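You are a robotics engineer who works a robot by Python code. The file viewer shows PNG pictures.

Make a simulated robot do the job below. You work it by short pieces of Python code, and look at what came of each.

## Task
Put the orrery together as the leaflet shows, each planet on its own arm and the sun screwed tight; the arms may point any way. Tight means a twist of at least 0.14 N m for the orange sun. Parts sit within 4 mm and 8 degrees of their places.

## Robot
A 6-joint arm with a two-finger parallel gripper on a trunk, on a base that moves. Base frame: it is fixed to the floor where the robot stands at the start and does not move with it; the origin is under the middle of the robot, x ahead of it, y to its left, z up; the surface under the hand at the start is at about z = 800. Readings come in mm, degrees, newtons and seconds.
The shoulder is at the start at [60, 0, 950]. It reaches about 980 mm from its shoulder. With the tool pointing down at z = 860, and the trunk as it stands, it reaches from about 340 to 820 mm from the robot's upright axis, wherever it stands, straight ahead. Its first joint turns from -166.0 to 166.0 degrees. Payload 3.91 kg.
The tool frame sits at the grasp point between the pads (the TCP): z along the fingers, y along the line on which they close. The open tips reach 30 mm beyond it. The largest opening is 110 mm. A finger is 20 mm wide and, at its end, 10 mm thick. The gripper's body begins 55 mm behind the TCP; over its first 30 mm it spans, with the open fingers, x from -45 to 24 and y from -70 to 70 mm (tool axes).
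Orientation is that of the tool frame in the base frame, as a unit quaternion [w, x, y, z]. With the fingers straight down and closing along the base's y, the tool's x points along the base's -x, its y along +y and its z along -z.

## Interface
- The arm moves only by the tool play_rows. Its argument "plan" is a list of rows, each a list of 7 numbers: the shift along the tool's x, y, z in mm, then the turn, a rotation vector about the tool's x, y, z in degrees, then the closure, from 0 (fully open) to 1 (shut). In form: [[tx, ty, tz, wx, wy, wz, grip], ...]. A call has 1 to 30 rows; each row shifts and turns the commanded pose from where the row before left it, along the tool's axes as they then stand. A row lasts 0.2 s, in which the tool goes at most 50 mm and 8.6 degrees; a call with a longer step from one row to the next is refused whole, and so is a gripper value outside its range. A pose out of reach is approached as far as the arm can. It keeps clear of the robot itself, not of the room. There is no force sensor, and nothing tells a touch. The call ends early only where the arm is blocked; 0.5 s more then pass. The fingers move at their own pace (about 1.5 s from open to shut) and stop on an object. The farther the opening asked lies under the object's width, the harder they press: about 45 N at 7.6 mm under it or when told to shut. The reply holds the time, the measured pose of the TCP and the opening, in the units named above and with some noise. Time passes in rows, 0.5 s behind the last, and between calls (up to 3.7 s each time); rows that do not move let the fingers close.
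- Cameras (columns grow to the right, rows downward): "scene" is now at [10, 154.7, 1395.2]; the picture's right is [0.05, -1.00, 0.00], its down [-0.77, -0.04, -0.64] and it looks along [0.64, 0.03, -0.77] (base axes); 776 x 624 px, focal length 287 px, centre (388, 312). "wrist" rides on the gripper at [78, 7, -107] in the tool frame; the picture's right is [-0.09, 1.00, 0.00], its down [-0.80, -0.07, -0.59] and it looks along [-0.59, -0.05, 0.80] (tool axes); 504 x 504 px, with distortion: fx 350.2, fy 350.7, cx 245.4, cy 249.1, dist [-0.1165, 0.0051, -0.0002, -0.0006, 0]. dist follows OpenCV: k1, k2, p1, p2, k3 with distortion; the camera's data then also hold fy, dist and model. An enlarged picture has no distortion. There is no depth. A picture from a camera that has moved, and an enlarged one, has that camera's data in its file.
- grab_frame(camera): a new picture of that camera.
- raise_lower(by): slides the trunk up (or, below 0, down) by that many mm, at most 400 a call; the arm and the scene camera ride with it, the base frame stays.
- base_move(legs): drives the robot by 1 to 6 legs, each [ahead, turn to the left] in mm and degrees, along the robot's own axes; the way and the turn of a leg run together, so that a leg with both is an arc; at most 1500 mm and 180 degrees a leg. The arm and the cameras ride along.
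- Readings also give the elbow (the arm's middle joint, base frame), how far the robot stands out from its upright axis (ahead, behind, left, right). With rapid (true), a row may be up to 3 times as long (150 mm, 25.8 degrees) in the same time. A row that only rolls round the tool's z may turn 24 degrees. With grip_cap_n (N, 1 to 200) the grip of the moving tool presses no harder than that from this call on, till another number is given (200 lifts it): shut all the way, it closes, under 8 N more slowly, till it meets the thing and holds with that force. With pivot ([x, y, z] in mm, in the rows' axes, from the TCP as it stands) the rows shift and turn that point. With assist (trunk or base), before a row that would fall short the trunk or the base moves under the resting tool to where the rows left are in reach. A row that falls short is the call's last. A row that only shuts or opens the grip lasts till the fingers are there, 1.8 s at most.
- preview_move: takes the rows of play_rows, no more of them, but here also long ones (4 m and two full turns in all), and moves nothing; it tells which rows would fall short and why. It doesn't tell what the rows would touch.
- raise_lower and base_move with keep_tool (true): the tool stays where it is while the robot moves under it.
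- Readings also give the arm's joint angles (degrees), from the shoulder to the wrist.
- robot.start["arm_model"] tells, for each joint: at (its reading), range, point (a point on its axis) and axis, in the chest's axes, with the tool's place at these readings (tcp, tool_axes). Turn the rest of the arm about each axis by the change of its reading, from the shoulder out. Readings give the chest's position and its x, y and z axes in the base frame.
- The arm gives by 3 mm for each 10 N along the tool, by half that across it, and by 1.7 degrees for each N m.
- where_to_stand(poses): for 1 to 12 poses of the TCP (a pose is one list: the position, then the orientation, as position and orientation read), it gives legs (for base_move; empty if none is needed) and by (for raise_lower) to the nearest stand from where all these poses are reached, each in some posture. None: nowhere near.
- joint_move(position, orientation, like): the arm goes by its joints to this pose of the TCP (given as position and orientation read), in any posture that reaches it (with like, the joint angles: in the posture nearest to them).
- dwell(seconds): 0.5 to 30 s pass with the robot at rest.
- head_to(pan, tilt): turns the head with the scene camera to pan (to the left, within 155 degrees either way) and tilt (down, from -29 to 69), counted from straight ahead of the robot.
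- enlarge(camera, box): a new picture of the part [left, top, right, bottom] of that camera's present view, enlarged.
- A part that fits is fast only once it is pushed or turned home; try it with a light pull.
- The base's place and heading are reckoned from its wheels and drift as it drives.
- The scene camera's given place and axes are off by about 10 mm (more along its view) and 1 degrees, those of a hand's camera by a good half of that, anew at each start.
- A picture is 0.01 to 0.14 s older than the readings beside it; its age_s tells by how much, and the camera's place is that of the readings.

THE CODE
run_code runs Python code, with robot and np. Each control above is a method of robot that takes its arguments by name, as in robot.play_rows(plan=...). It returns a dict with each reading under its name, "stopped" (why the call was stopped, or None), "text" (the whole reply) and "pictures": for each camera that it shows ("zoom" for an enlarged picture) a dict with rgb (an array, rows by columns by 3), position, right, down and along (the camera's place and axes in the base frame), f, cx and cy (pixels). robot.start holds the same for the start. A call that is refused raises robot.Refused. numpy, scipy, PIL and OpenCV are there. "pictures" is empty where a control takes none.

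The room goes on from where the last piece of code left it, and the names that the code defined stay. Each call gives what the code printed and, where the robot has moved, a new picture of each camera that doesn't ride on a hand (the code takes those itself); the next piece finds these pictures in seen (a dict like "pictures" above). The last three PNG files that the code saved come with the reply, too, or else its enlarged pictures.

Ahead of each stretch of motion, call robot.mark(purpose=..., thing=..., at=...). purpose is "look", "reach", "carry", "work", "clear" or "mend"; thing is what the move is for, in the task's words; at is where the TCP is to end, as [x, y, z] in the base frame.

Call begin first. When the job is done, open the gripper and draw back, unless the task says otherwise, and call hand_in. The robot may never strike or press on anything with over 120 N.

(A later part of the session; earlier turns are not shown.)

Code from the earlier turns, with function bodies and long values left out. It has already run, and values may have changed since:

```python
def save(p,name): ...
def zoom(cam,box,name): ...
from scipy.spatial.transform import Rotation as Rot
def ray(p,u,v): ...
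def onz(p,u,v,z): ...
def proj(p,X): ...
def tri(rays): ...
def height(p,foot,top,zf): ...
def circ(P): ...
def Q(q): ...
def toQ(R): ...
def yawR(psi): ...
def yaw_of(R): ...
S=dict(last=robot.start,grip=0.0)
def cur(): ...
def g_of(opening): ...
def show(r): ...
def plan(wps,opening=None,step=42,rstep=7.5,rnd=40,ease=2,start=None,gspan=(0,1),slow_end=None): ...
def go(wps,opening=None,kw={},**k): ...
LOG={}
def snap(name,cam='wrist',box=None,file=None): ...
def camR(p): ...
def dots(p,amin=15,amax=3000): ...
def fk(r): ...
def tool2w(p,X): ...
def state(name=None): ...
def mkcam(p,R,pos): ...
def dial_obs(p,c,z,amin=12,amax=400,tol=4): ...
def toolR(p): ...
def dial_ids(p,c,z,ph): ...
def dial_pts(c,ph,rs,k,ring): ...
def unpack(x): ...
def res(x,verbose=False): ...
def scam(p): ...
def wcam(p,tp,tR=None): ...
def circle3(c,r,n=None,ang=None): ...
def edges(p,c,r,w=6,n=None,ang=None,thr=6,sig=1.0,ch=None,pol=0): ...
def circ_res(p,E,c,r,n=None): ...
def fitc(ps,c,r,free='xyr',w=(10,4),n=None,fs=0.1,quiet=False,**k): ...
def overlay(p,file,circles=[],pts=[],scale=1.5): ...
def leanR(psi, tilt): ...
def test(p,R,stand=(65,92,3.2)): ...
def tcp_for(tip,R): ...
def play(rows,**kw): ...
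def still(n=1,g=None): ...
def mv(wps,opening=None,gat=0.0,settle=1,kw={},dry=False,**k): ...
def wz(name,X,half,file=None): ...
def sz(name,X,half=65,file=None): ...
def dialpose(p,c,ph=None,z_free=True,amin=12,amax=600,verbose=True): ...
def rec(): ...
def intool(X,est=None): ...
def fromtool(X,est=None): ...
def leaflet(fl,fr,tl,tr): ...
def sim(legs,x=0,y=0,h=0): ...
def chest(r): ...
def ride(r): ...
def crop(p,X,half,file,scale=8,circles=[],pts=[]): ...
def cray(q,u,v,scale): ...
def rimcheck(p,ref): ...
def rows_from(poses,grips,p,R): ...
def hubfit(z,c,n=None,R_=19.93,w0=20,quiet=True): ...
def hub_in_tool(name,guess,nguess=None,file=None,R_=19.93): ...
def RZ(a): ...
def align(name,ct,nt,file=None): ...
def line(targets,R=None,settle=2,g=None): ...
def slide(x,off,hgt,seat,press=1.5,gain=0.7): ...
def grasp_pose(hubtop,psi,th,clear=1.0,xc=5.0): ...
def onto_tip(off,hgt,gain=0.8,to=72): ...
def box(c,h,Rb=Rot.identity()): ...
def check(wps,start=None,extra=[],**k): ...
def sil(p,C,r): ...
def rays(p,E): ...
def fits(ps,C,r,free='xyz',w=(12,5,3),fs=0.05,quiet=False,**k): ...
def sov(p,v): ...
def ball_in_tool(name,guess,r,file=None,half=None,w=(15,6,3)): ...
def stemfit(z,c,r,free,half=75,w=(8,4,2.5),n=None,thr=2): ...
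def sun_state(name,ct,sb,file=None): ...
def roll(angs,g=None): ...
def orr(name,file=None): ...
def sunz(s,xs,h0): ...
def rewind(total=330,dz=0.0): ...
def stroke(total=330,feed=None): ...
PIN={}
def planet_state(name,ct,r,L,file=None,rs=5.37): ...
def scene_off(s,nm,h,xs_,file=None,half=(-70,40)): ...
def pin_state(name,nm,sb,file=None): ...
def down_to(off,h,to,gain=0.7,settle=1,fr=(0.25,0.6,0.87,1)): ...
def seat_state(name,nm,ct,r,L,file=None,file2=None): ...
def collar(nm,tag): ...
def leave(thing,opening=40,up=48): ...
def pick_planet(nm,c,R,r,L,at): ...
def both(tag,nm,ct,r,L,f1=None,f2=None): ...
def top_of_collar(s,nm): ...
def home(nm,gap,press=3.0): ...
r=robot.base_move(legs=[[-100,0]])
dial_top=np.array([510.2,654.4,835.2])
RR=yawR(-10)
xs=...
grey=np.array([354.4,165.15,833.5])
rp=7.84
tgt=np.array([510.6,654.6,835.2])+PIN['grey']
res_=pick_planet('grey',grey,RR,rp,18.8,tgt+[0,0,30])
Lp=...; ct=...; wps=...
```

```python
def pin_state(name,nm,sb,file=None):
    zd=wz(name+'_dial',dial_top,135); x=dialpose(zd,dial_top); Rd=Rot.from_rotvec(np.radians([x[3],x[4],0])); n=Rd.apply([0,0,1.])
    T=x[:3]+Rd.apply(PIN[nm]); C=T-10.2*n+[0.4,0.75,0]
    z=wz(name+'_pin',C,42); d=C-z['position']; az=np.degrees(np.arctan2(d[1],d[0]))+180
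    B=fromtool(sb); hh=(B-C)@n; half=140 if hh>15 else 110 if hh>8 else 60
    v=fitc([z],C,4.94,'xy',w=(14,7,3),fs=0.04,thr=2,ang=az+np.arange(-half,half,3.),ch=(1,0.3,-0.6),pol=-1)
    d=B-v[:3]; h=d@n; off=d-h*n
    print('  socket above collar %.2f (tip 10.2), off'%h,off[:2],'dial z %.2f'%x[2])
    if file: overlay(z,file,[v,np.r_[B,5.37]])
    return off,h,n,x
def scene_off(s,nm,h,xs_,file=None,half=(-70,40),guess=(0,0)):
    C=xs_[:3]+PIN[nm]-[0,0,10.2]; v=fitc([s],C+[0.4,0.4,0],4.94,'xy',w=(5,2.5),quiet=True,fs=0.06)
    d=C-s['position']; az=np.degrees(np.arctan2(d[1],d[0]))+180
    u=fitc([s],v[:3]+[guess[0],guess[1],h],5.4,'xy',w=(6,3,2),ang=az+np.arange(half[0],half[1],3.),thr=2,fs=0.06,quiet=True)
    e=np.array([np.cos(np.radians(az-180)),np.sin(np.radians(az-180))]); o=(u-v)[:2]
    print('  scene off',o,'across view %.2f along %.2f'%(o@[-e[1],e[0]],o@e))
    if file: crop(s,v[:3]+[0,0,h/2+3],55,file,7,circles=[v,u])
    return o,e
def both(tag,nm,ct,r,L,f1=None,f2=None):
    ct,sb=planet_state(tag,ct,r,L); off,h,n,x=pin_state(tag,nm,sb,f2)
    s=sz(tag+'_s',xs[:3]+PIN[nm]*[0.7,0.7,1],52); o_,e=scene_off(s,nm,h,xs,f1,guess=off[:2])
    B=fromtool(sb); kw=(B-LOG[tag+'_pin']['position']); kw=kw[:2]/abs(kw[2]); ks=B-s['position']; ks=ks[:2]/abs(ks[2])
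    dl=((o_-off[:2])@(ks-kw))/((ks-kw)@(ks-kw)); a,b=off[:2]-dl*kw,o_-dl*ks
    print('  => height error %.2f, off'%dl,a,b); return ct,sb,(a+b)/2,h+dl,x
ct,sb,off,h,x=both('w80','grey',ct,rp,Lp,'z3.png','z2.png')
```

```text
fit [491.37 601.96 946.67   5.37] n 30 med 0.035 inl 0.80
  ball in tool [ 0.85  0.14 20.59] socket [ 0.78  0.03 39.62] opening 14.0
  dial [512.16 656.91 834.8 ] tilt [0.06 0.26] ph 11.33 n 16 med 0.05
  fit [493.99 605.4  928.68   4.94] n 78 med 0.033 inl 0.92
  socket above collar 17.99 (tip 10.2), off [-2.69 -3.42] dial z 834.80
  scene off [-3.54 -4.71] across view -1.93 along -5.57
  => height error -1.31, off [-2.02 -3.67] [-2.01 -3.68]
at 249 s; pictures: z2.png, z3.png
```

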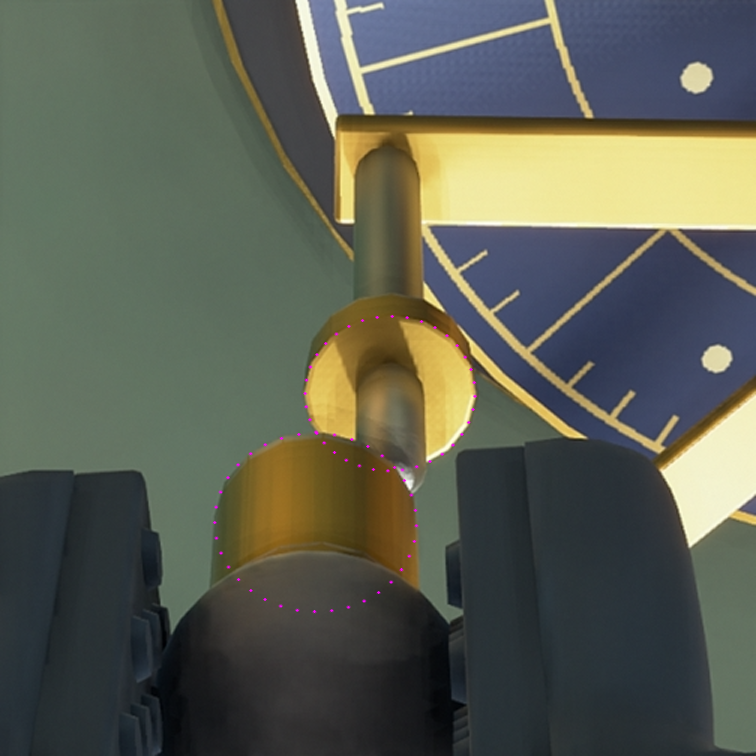

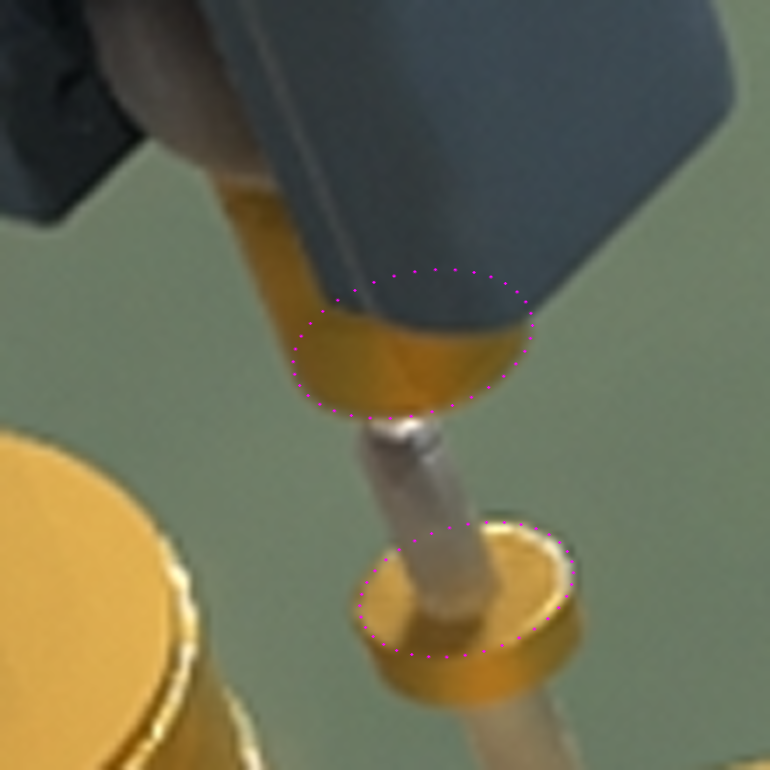

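```python
down_to(off,h,13.3,gain=0.92,settle=2,fr=(0.2,0.6,1))
ct,sb,off,h,x=both('w81','grey',ct,rp,Lp,'z3.png','z2.png')
```

```text
t 249.9 pos [491.7, 608.0, 981.4] yaw -15.06 zaxis [ 0.21 -0.14] open 14.0 j [-43.4, 46.8, 0.0, 50.4, -0.1, 82.7, 61.9] stopped None
 cmd [493.93 605.06 982.89] | rd [-2.23  2.94 -1.49] fk [-0.95  1.88 -1.03] cam [-3.17  0.13 -0.6 ] | rot err [ 0.04 -0.15 -0.02]
  fit [493.18 605.31 943.31   5.37] n 33 med 0.032 inl 0.88
  ball in tool [ 0.87  0.15 20.56] socket [ 0.79  0.03 39.58] opening 14.0
  dial [511.21 656.2  835.02] tilt [0.   0.16] ph 11.32 n 16 med 0.04
  fit [493.1  604.71 928.93   4.94] n 61 med 0.047 inl 0.74
  socket above collar 14.38 (tip 10.2), off [0.04 0.61] dial z 835.02
  scene off [-0.93 -0.66] across view -0.03 along -1.14
  => height error -1.35, off [0.74 0.34] [0.65 0.4 ]
at 250 s; pictures: scene, z2.png, z3.png
```

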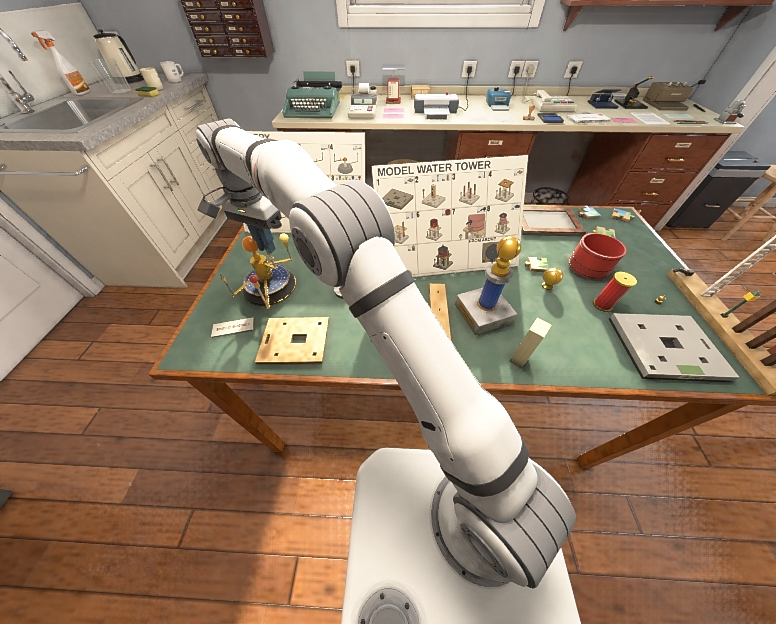

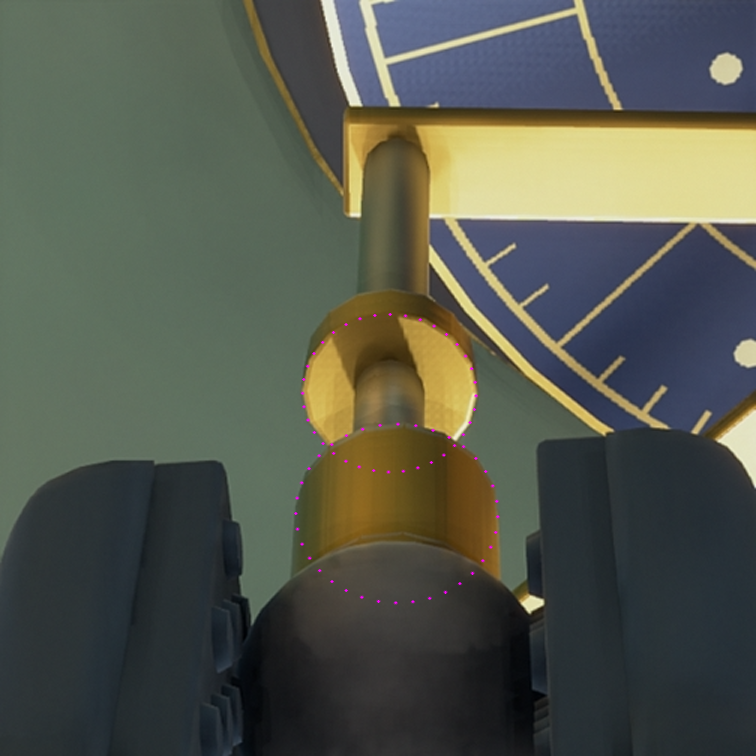

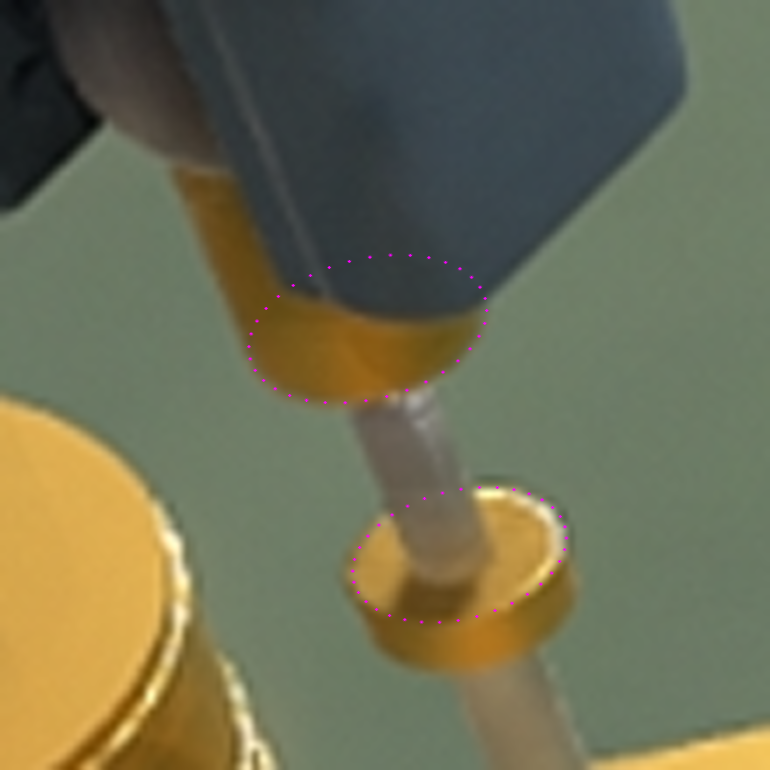

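```python
down_to(off,h,5.5,gain=0.65,fr=(0.12,0.35,0.58,0.8,1))
ct,sb,d,x=seat_state('w82','grey',ct,rp,Lp,'z1.png','z2.png')
```

```text
t 251.2 pos [491.9, 607.0, 974.8] yaw -15.06 zaxis [ 0.21 -0.14] open 14.0 j [-43.4, 46.8, 0.0, 51.6, -0.1, 81.5, 62.0] stopped None
 cmd [493.44 604.78 975.39] | rd [-1.54  2.22 -0.59] fk [-0.65  1.97 -1.32] cam [-2.24  1.07 -1.78] | rot err [-0.1  -0.12  0.01]
  fit [492.67 605.04 935.83   5.37] n 43 med 0.031 inl 0.95
  ball in tool [ 0.88  0.15 20.54] socket [ 0.82  0.03 39.56] opening 14.0
  dial [511.51 656.   834.94] tilt [0.07 0.14] ph 11.30 n 16 med 0.04
  socket from the dial [-19.09 -50.83 100.9 ] above the unloaded collar 7.05 dial z 834.94
at 251 s; pictures: scene, z2.png, z1.png
```

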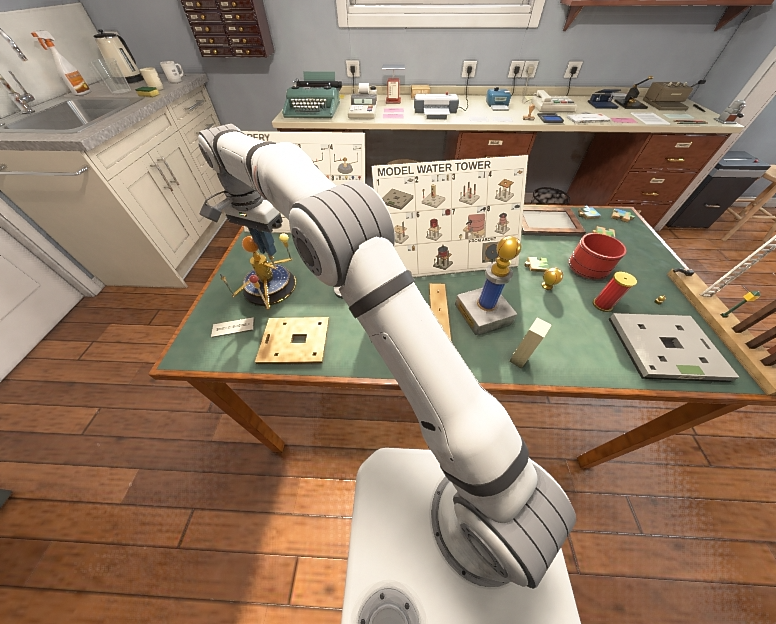

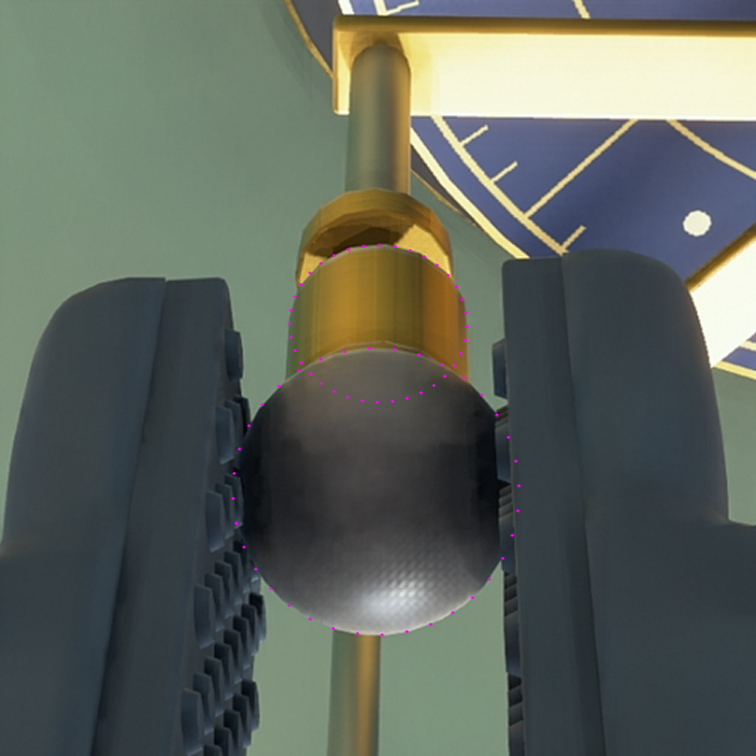

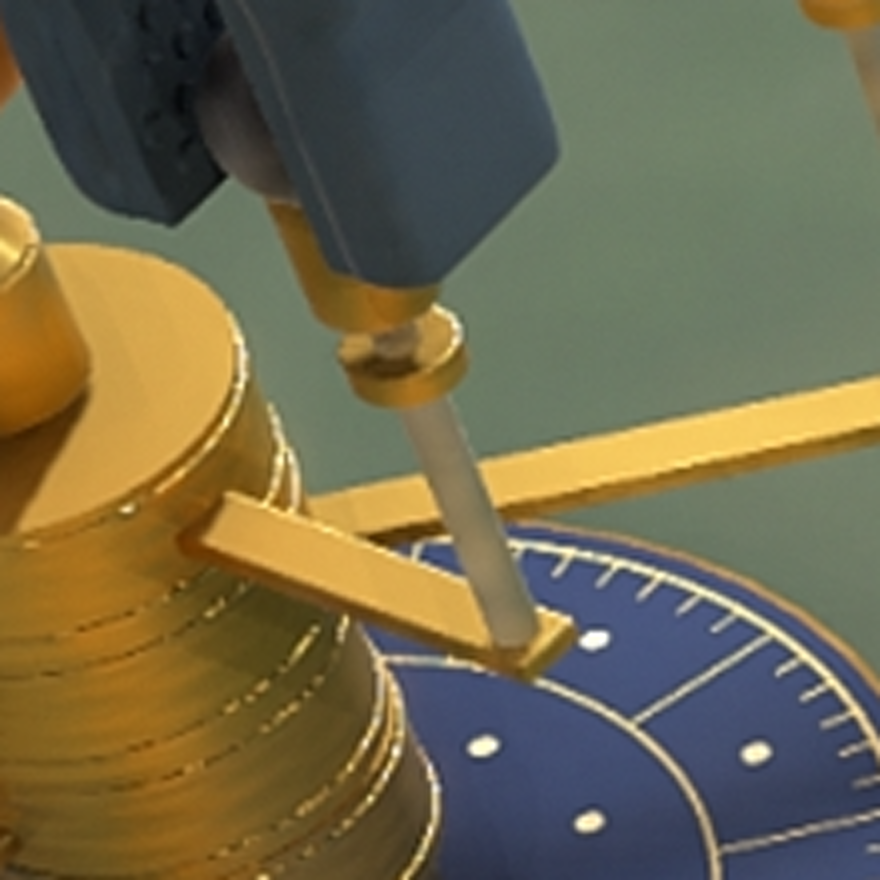

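```python
home('grey',5.7,3.3)
ct,sb,d,x=seat_state('w83','grey',ct,rp,Lp,'z1.png','z2.png')
```

```text
t 252.6 pos [492.5, 606.7, 969.5] yaw -15.06 zaxis [ 0.21 -0.14] open 14.0 j [-43.4, 46.8, 0.0, 52.3, -0.2, 80.7, 62.0] stopped None
 cmd [493.44 604.78 968.69] | rd [-0.94  1.92  0.81] fk [-0.41  1.61  0.95] cam [-2.52  1.14  1.92] | rot err [-0.07 -0.13  0.01]
  fit [492.76 604.96 928.84   5.37] n 37 med 0.030 inl 0.97
  ball in tool [ 0.72  0.07 20.83] socket [ 0.71 -0.02 39.85] opening 14.0
  dial [511.17 656.68 833.9 ] tilt [0.03 0.23] ph 11.33 n 16 med 0.04
  socket from the dial [-18.78 -51.67  94.9 ] above the unloaded collar 1.05 dial z 833.90
at 253 s; pictures: scene, z2.png, z1.png
```

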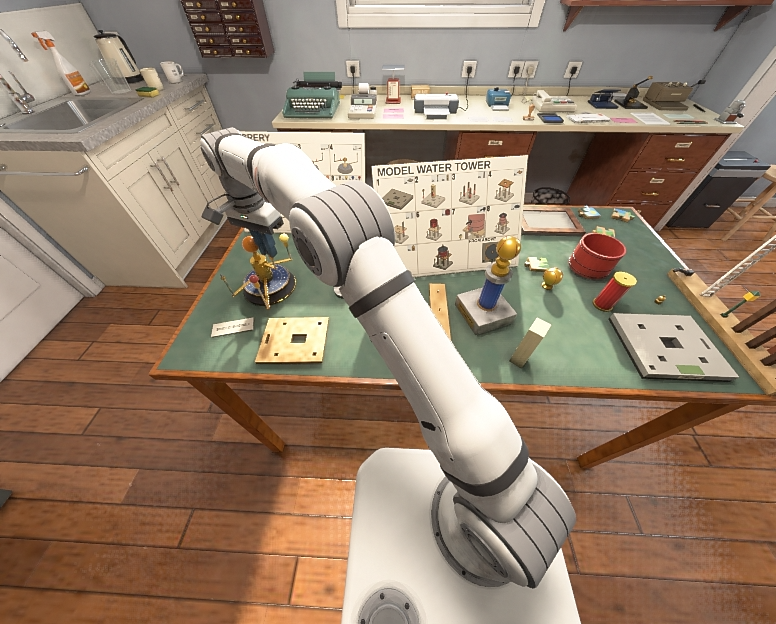

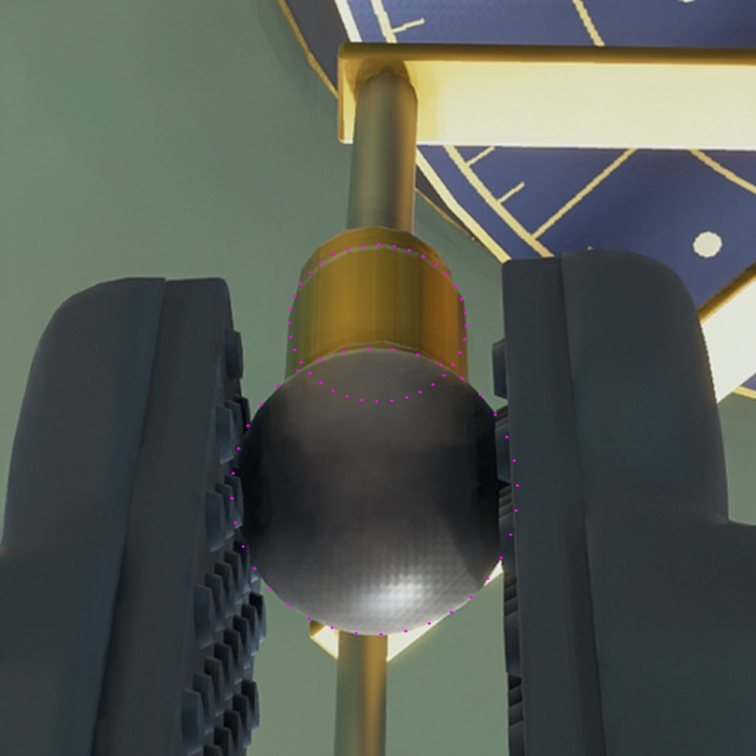

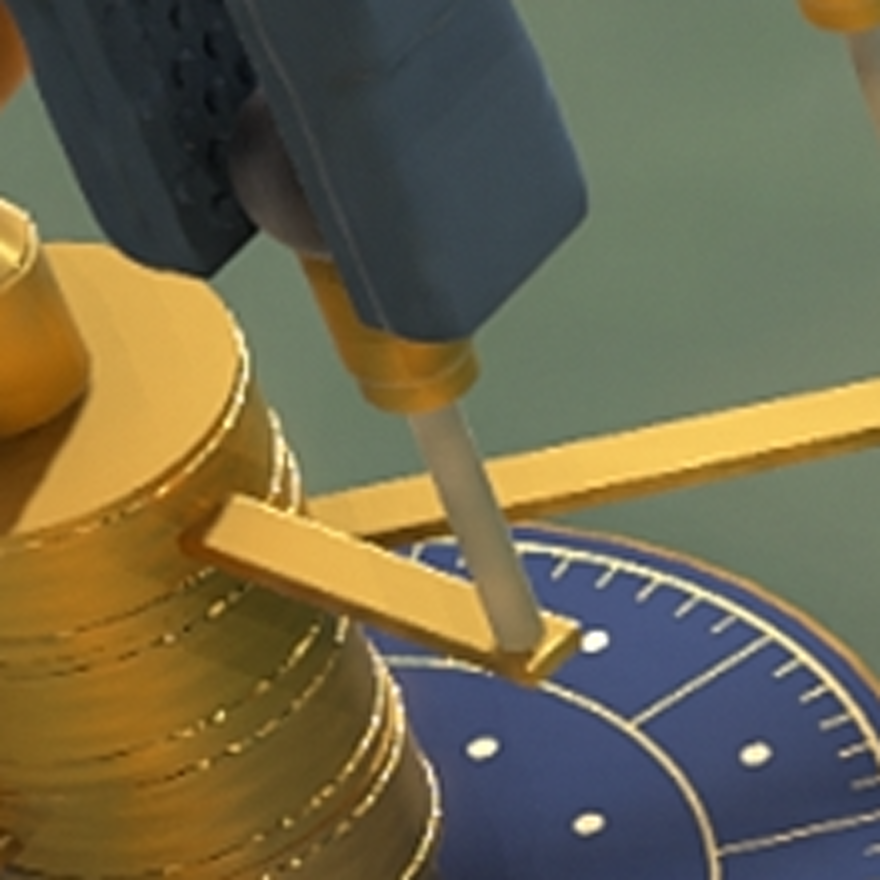

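```python
blue=np.array([299.2,162.0,837.3]); RR=yawR(-10)
wps=[((385,380,1005),RR),((302,172,940),RR),(np.r_[blue[:2],892],RR)]
p0,Rn=S['cmd']
if check(wps,(p0+[0,0,48],Rn),[(np.r_[blue[:2],856],RR)],rnd=60,step=46):
    leave('grey planet',25)
    robot.mark(purpose='reach',thing='blue planet',at=[299,162,859])
    mv(wps,opening=42,gat=0.2,rnd=60,step=46,settle=1)
    z=wz('w84',blue-[0,0,8],45); v=fits([z],blue,11.8,'xyr',w=(35,8,3)); overlay(z,'z1.png',[sov(z,v)]); u=stemfit(z,v[:3]-[0,0,23],5.37,'z',half=50); print(v[2]-u[2])
    s,xs=orr('s84_orr','z3.png')
```

```text
14 every row is in reach
t 253.9 pos [491.4, 604.8, 1015.3] yaw -15.06 zaxis [ 0.23 -0.03] open 24.7 j [-43.4, 46.5, 0.0, 45.7, -0.2, 87.6, 61.9] stopped None
 cmd [ 493.43  604.77 1016.69] | rd [-2.03  0.03 -1.39] fk [-1.16  0.78 -0.73] cam [-2.61 -0.74  0.19] | rot err [ 0.01 -0.13 -0.02]
t 257.3 pos [295.1, 162.9, 890.8] yaw -10.33 zaxis [0.12 0.1 ] open 42.0 j [-8.6, -3.9, 0.0, 143.2, 0.1, 40.5, 22.4] stopped None
 cmd [299.16 162.04 891.97] | rd [-4.06  0.86 -1.17] fk [-2.96  0.65 -1.6 ] cam [-3.42 -1.58 -0.22] | rot err [ 0.12 -0.05 -0.31]
  sphere [300.52 162.66 837.3   11.86] n 90 med 0.023 inl 0.96
  fit [300.52 162.66 814.17   5.37] n 33 med 0.023 inl 0.91
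23.129398642796332
  dial [509.47 654.59 834.87] tilt [-0.01 -0.02] ph 11.32 n 16 med 0.05
at 257 s; pictures: scene, z1.png, z3.png
```

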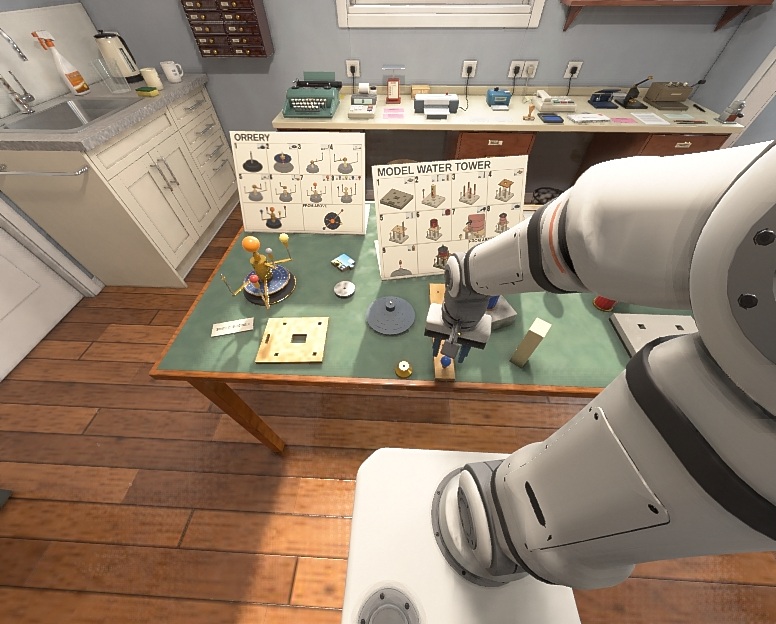

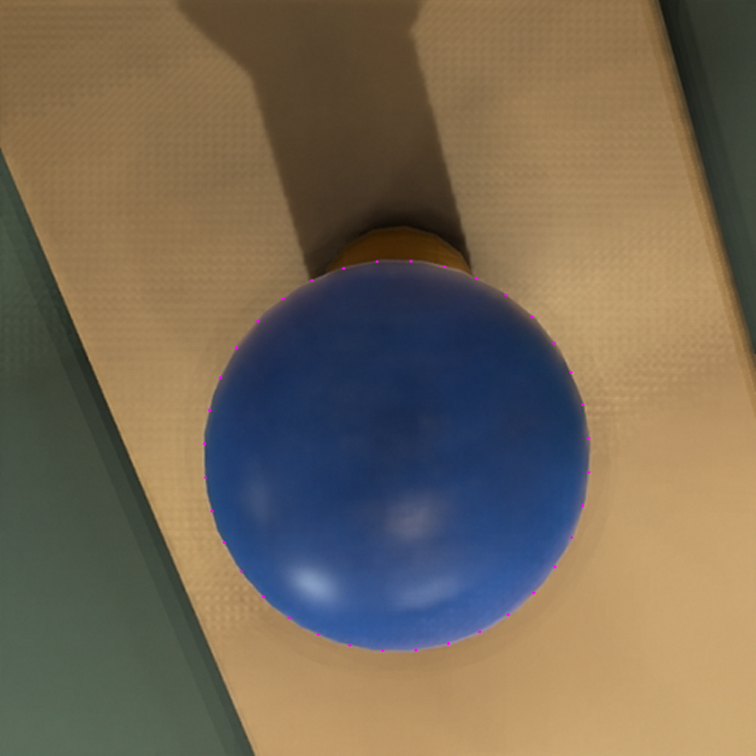

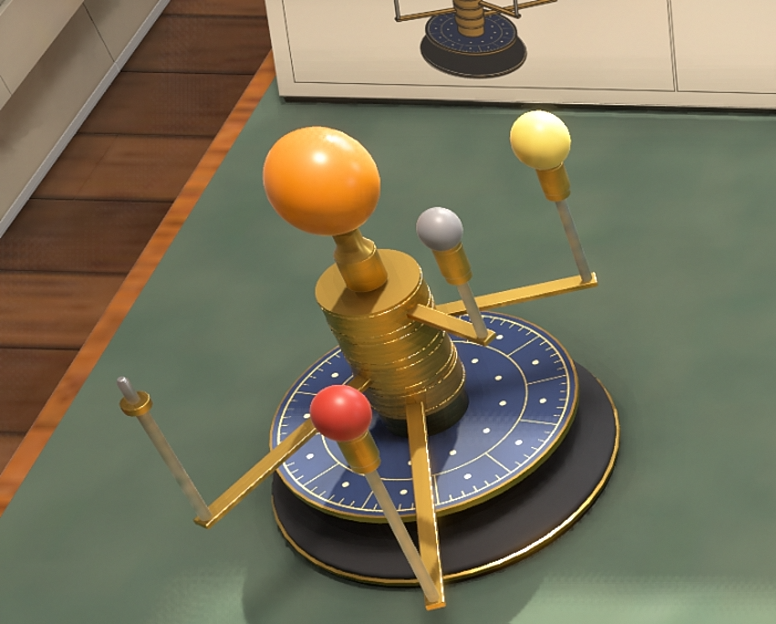

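```python
blue=np.array([300.4,162.6,837.3]); rp=11.86; tgt=np.array([512.3,657.3,835.0])+PIN['blue']; dial_top=np.array([511.4,656.2,835.0])
res_=pick_planet('blue',blue,RR,rp,23.1,tgt+[0,0,34])
if res_ and S['last']['opening']>15:
    ct,sb,Lp=res_; R=yawR(-3); tp=tgt+[0,0,7]-R.apply(sb); print(tp)
    wps=[((310,280,1000),RR),((350,580,1032),yawR(-5)),(tp+[-8,-12,30],R),(tp,R)]
    if check(wps,rnd=50,step=44):
        mv(wps,rnd=50,step=44,settle=2)
        ct,sb,off,h,x=both('w85','blue',ct,rp,Lp,'z3.png','z2.png')
```

```text
t 258.5 pos [297.3, 164.8, 858.4] yaw -10.33 zaxis [0.24 0.09] open 42.0 j [-8.8, 1.0, 0.0, 145.0, 0.1, 33.8, 22.6] stopped None
 cmd [300.37 162.55 858.77] | rd [-3.07  2.25 -0.37] fk [-1.86  1.62 -0.61] cam [-3.56 -0.1   0.46] | rot err [ 0.12 -0.04 -0.32]
  sphere [299.12 161.85 835.86  11.86] n 89 med 0.033 inl 0.82
  fit [299.12 161.85 812.55   5.37] n 50 med 0.026 inl 0.96
  ball in tool [ 1.12 -0.92 22.9 ] L 23.31, foot z 812.55
t 260.2 pos [297.8, 162.5, 857.2] yaw -9.98 zaxis [ 0.11 -0.01] open 21.8 j [-8.6, 1.1, 0.0, 145.0, 0.1, 33.7, 22.0] stopped None
 cmd [300.25 161.86 858.77] | rd [-2.45  0.64 -1.57] fk [-1.24  1.38 -1.13] cam [-2.61  0.52  0.23] | rot err [ 0.11 -0.17 -0.04]
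t 262.0 pos [296.7, 163.3, 917.1] yaw -9.98 zaxis [ 0.11 -0.01] open 21.8 j [-8.8, -6.9, 0.0, 140.9, 0.1, 45.8, 22.2] stopped None
 cmd [300.23 161.84 916.77] | rd [-3.53  1.46  0.33] fk [-2.74  2.14 -0.5 ] cam [-3.02 -0.05  0.86] | rot err [ 0.1  -0.19  0.05]
  fit [298.99 162.08 871.31   5.37] n 44 med 0.024 inl 1.00
  ball in tool [ 1.36  0.05 22.15] socket [ 1.27 -0.   45.46] opening 21.8
[415.79 693.46 991.51]
16 every row is in reach
t 265.7 pos [413.4, 695.0, 990.4] yaw -2.98 zaxis [0.12 0.11] open 21.8 j [-53.0, 52.3, 0.0, 38.7, -0.1, 88.9, 59.5] stopped None
 cmd [415.77 693.48 991.5 ] | rd [-2.37  1.52 -1.1 ] fk [-1.88  2.37 -0.71] cam [-2.69  1.05  0.58] | rot err [ 0.1  -0.06  0.03]
  fit [414.38 693.58 946.31   5.37] n 40 med 0.027 inl 1.00
  ball in tool [ 1.48  0.07 21.88] socket [ 1.4   0.01 45.19] opening 21.8
  dial [512.08 656.05 834.68] tilt [ 0.08 -0.  ] ph 11.25 n 5 med 0.05
  fit [414.17 691.91 928.58   4.94] n 75 med 0.038 inl 0.83
  socket above collar 17.73 (tip 10.2), off [0.21 1.69] dial z 834.68
  scene off [0.26 0.9 ] across view 0.46 along 0.82
  => height error -0.60, off [0.52 1.64] [0.85 1.5 ]
at 266 s; pictures: scene, z1.png, z2.png, z3.png
```

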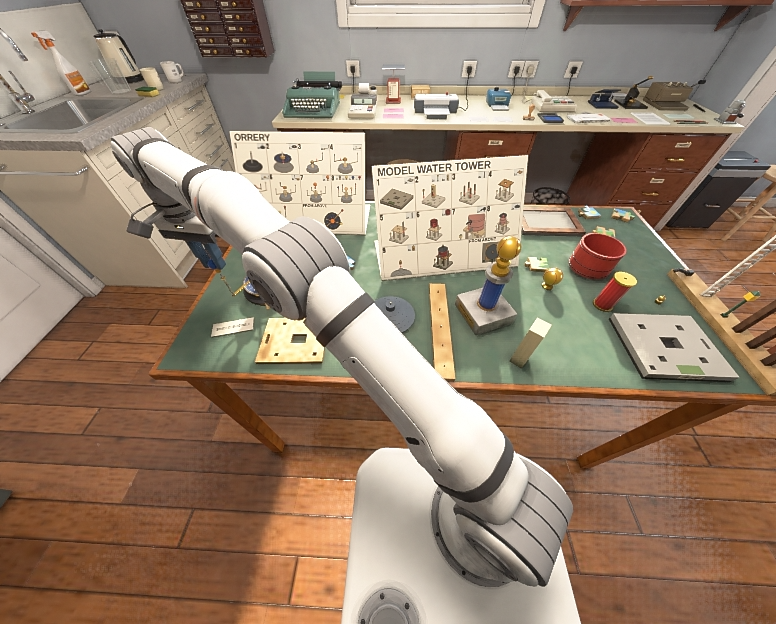

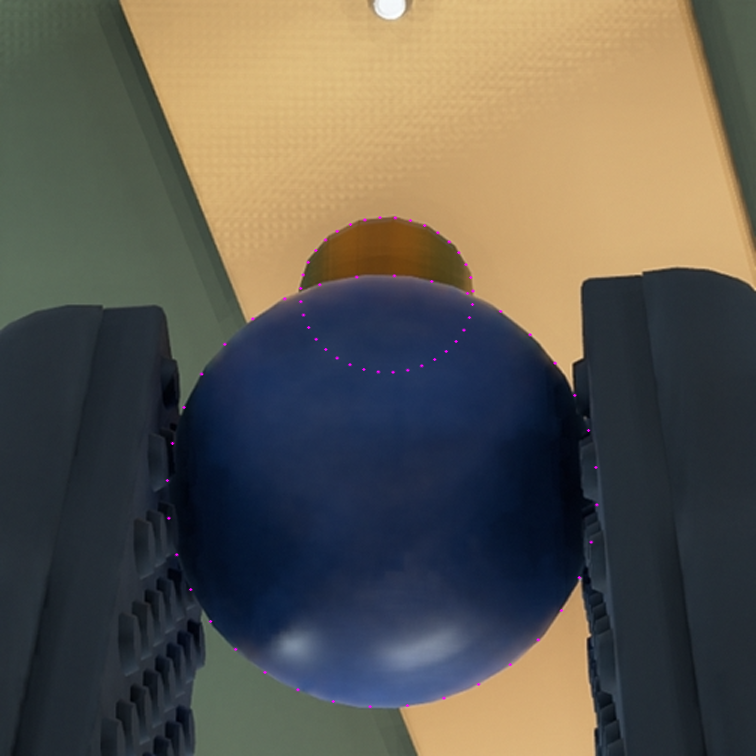

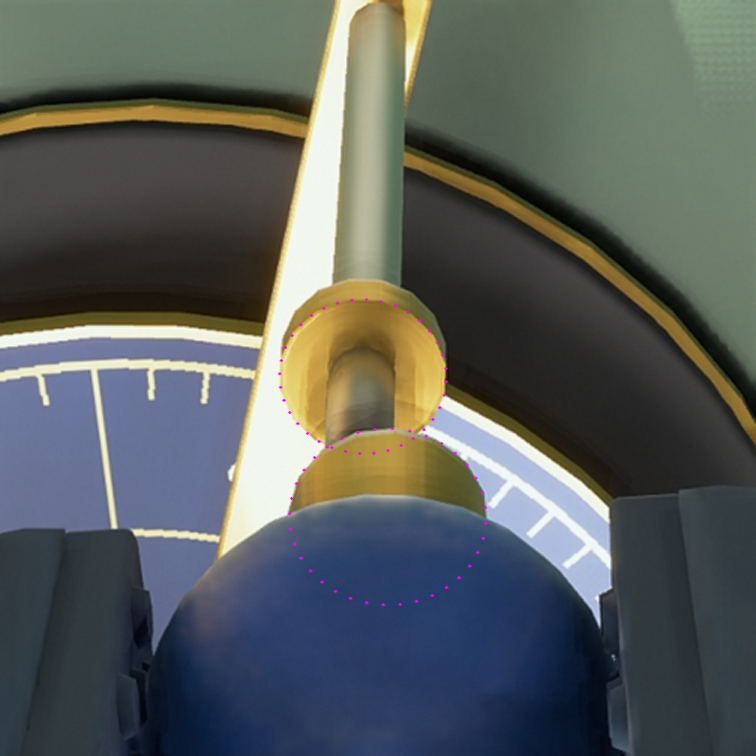

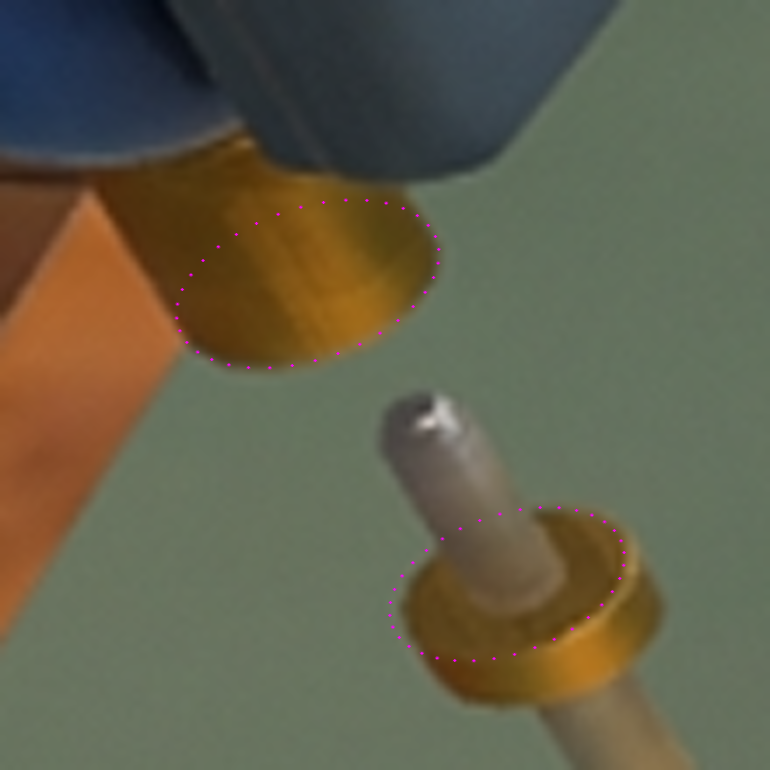

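```python
down_to(np.array([0.5,1.65]),h,12.8,gain=0.85,settle=2,fr=(0.2,0.6,1))
ct,sb,off,h,x=both('w86','blue',ct,rp,Lp,'z3.png')
if np.linalg.norm(off)<1.1:
    down_to(off,h,5.5,gain=0.6,fr=(0.12,0.35,0.58,0.8,1))
    ct,sb,d,x=seat_state('w87','blue',ct,rp,Lp,'z1.png','z2.png')
```

```text
t 266.8 pos [412.9, 694.1, 986.9] yaw -2.98 zaxis [0.12 0.11] open 21.8 j [-52.9, 51.7, 0.0, 40.5, -0.1, 87.7, 59.4] stopped None
 cmd [415.3  692.11 987.2 ] | rd [-2.4   1.99 -0.3 ] fk [-1.21  1.75 -0.84] cam [-1.47  0.1   0.65] | rot err [ 0.13 -0.04 -0.04]
  fit [413.92 692.21 941.99   5.37] n 39 med 0.022 inl 1.00
  ball in tool [ 1.46  0.08 21.89] socket [ 1.39  0.01 45.2 ] opening 21.8
  dial [511.57 656.09 834.64] tilt [-0.1   0.04] ph 11.29 n 4 med 0.00
  fit [413.78 692.05 928.49   4.94] n 57 med 0.029 inl 0.91
  socket above collar 13.50 (tip 10.2), off [0.13 0.14] dial z 834.64
  scene off [ 0.29 -0.5 ] across view -0.56 along -0.14
  => height error -0.45, off [0.36 0.1 ] [ 0.73 -0.06]
t 268.1 pos [414.0, 695.2, 977.2] yaw -2.98 zaxis [0.12 0.11] open 21.8 j [-52.9, 51.7, 0.0, 41.8, 0.0, 86.4, 59.4] stopped None
 cmd [415.   692.13 979.6 ] | rd [-1.    3.07 -2.4 ] fk [-0.97  2.3  -1.67] cam [-2.3   1.12 -1.21] | rot err [ 0.14 -0.07  0.05]
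  fit [413.61 692.22 934.36   5.37] n 42 med 0.029 inl 0.95
  ball in tool [ 1.45  0.08 21.92] socket [ 1.4   0.01 45.23] opening 21.8
  dial [511.08 655.64 835.14] tilt [-0.13  0.04] ph 11.26 n 4 med 0.02
  socket from the dial [-97.55  36.36  99.24] above the unloaded collar 5.39 dial z 835.14
at 268 s; pictures: scene, z3.png, z2.png, z1.png
```

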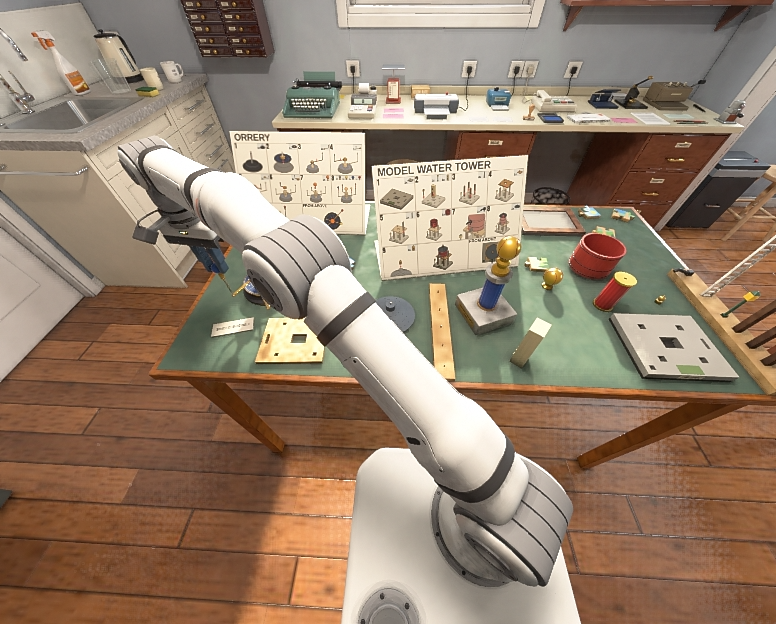

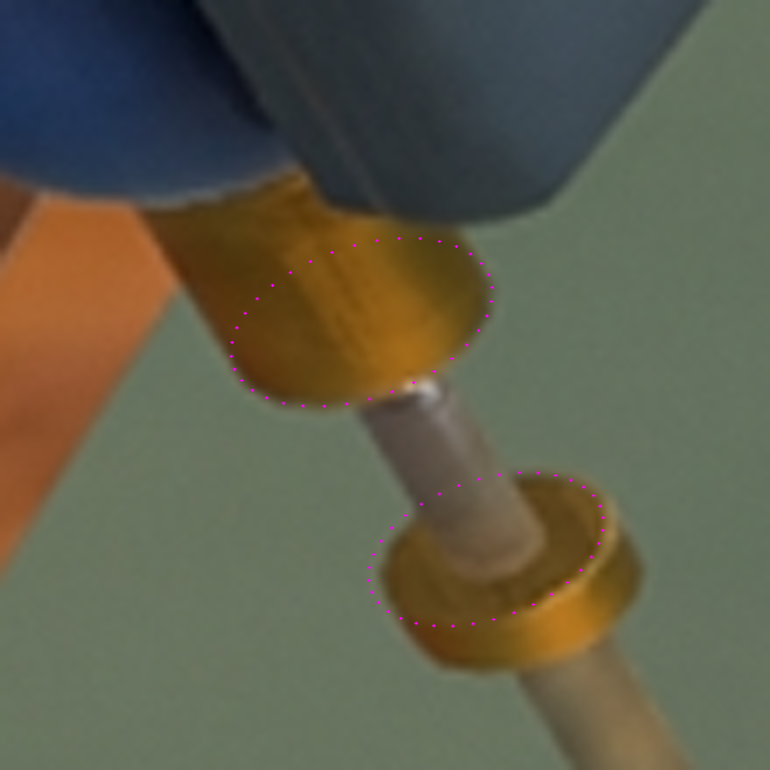

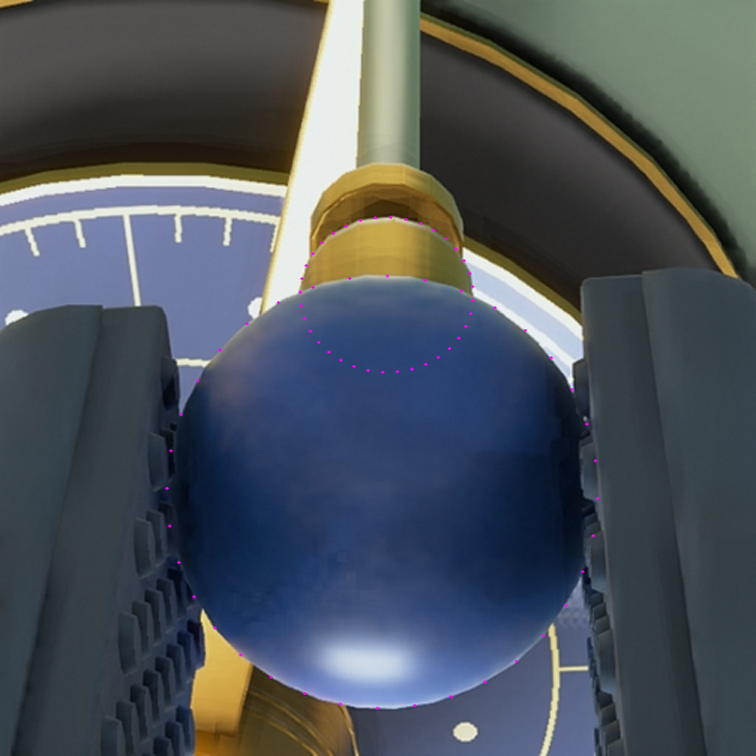

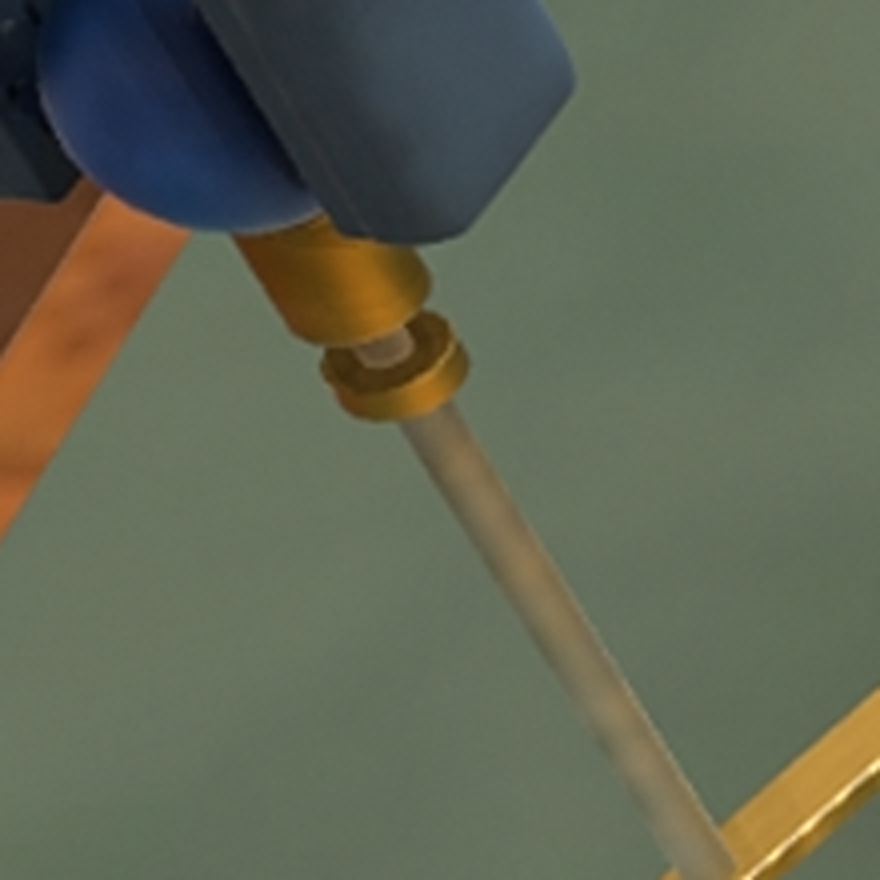

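```python
print(S['cmd'])
home('blue',5.0,3.3)
ct,sb,d,x=seat_state('w88','blue',ct,rp,Lp,'z1.png','z2.png')
print(ct,sb,d,x)
print(S['cmd'])
```

```text
(array([415.  , 692.13, 979.6 ]), Rotation.from_matrix(array([[-1.  ,  0.05,  0.  ],
                            [ 0.05,  1.  ,  0.  ],
                            [-0.  ,  0.  , -1.  ]])))
t 269.6 pos [412.0, 695.1, 972.4] yaw -2.98 zaxis [0.   0.11] open 21.8 j [-52.9, 51.5, 0.0, 43.1, 0.1, 85.3, 59.4] stopped None
 cmd [415.   692.13 973.6 ] | rd [-3.    2.97 -1.2 ] fk [-1.77  2.04 -1.53] cam [-2.44  0.55  0.18] | rot err [0.15 0.01 0.07]
  fit [413.58 692.24 928.42   5.37] n 35 med 0.025 inl 0.94
  ball in tool [ 1.5   0.09 21.87] socket [ 1.44  0.02 45.18] opening 21.8
  dial [512.31 655.38 835.65] tilt [-0.25 -0.17] ph 11.30 n 4 med 0.02
  socket from the dial [-98.46  36.46  93.22] above the unloaded collar -0.63 dial z 835.65
[ 1.5   0.09 21.87] [ 1.44  0.02 45.18] [-98.46  36.46  93.22] [512.31 655.38 835.65  -0.25  -0.17  11.3 ]
(array([415.  , 692.13, 973.6 ]), Rotation.from_matrix(array([[-1.  ,  0.05,  0.  ],
                            [ 0.05,  1.  ,  0.  ],
                            [-0.  ,  0.  , -1.  ]])))
at 270 s; pictures: scene, z2.png, z1.png
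```

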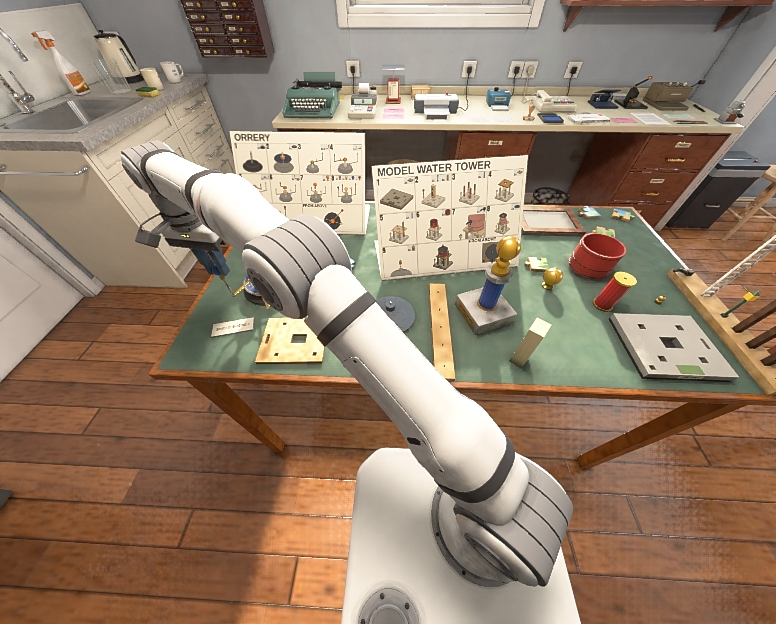

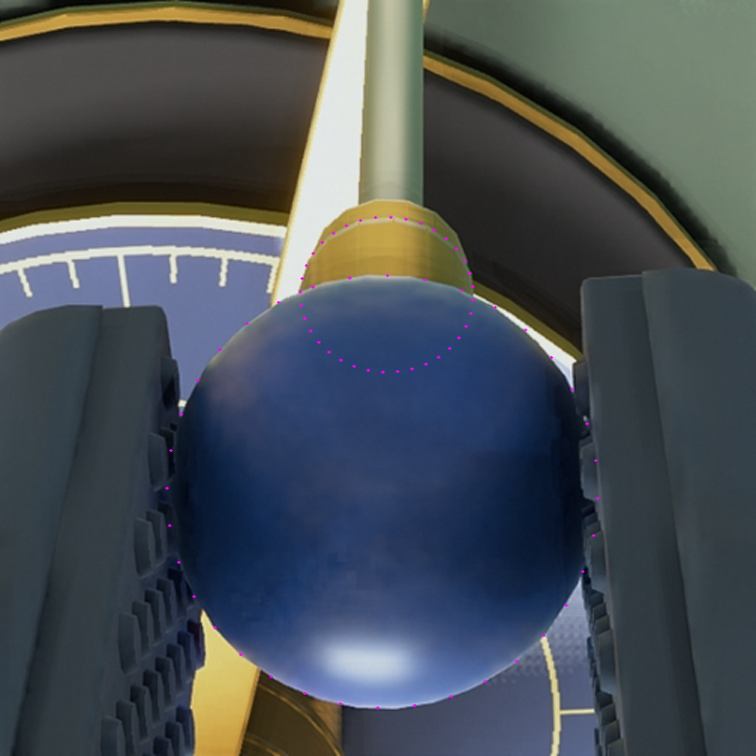

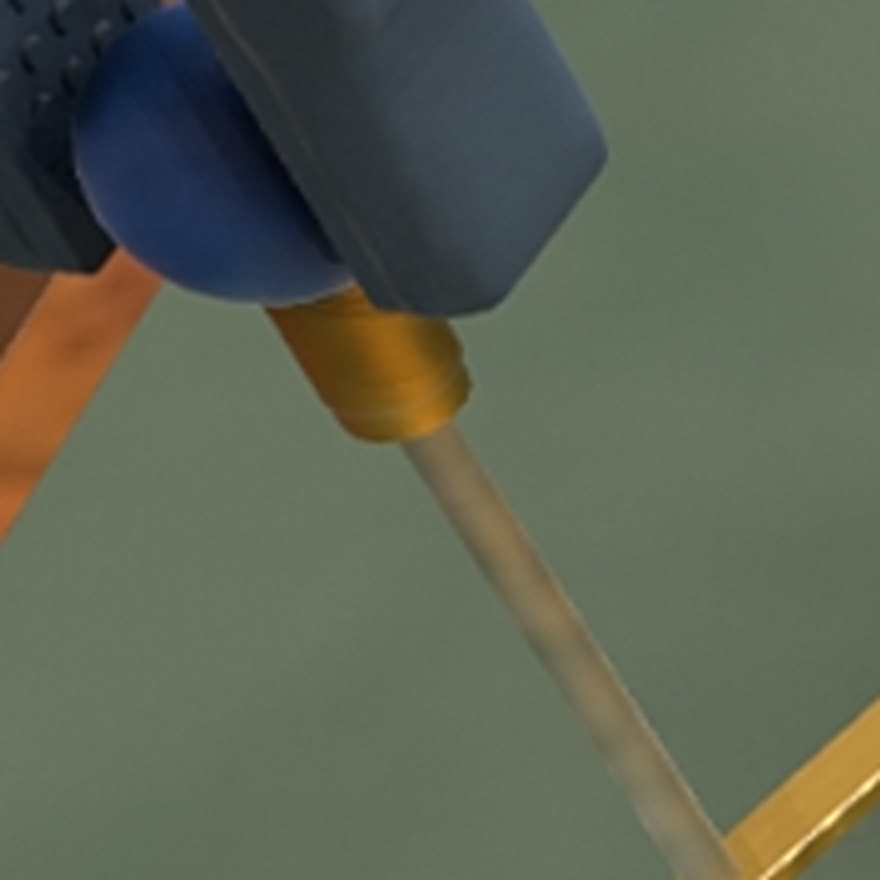

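```python
p0,Rn=S['cmd']
wps=[(p0+[0,0,48],Rn),(np.array([350,560,1040.]),yawR(-4)),(np.array([350,280,1080.]),yawR(-5))]
check(wps,rnd=20,step=40)
```

```text
14 every row is in reach
at 270 s; pictures: scene
```

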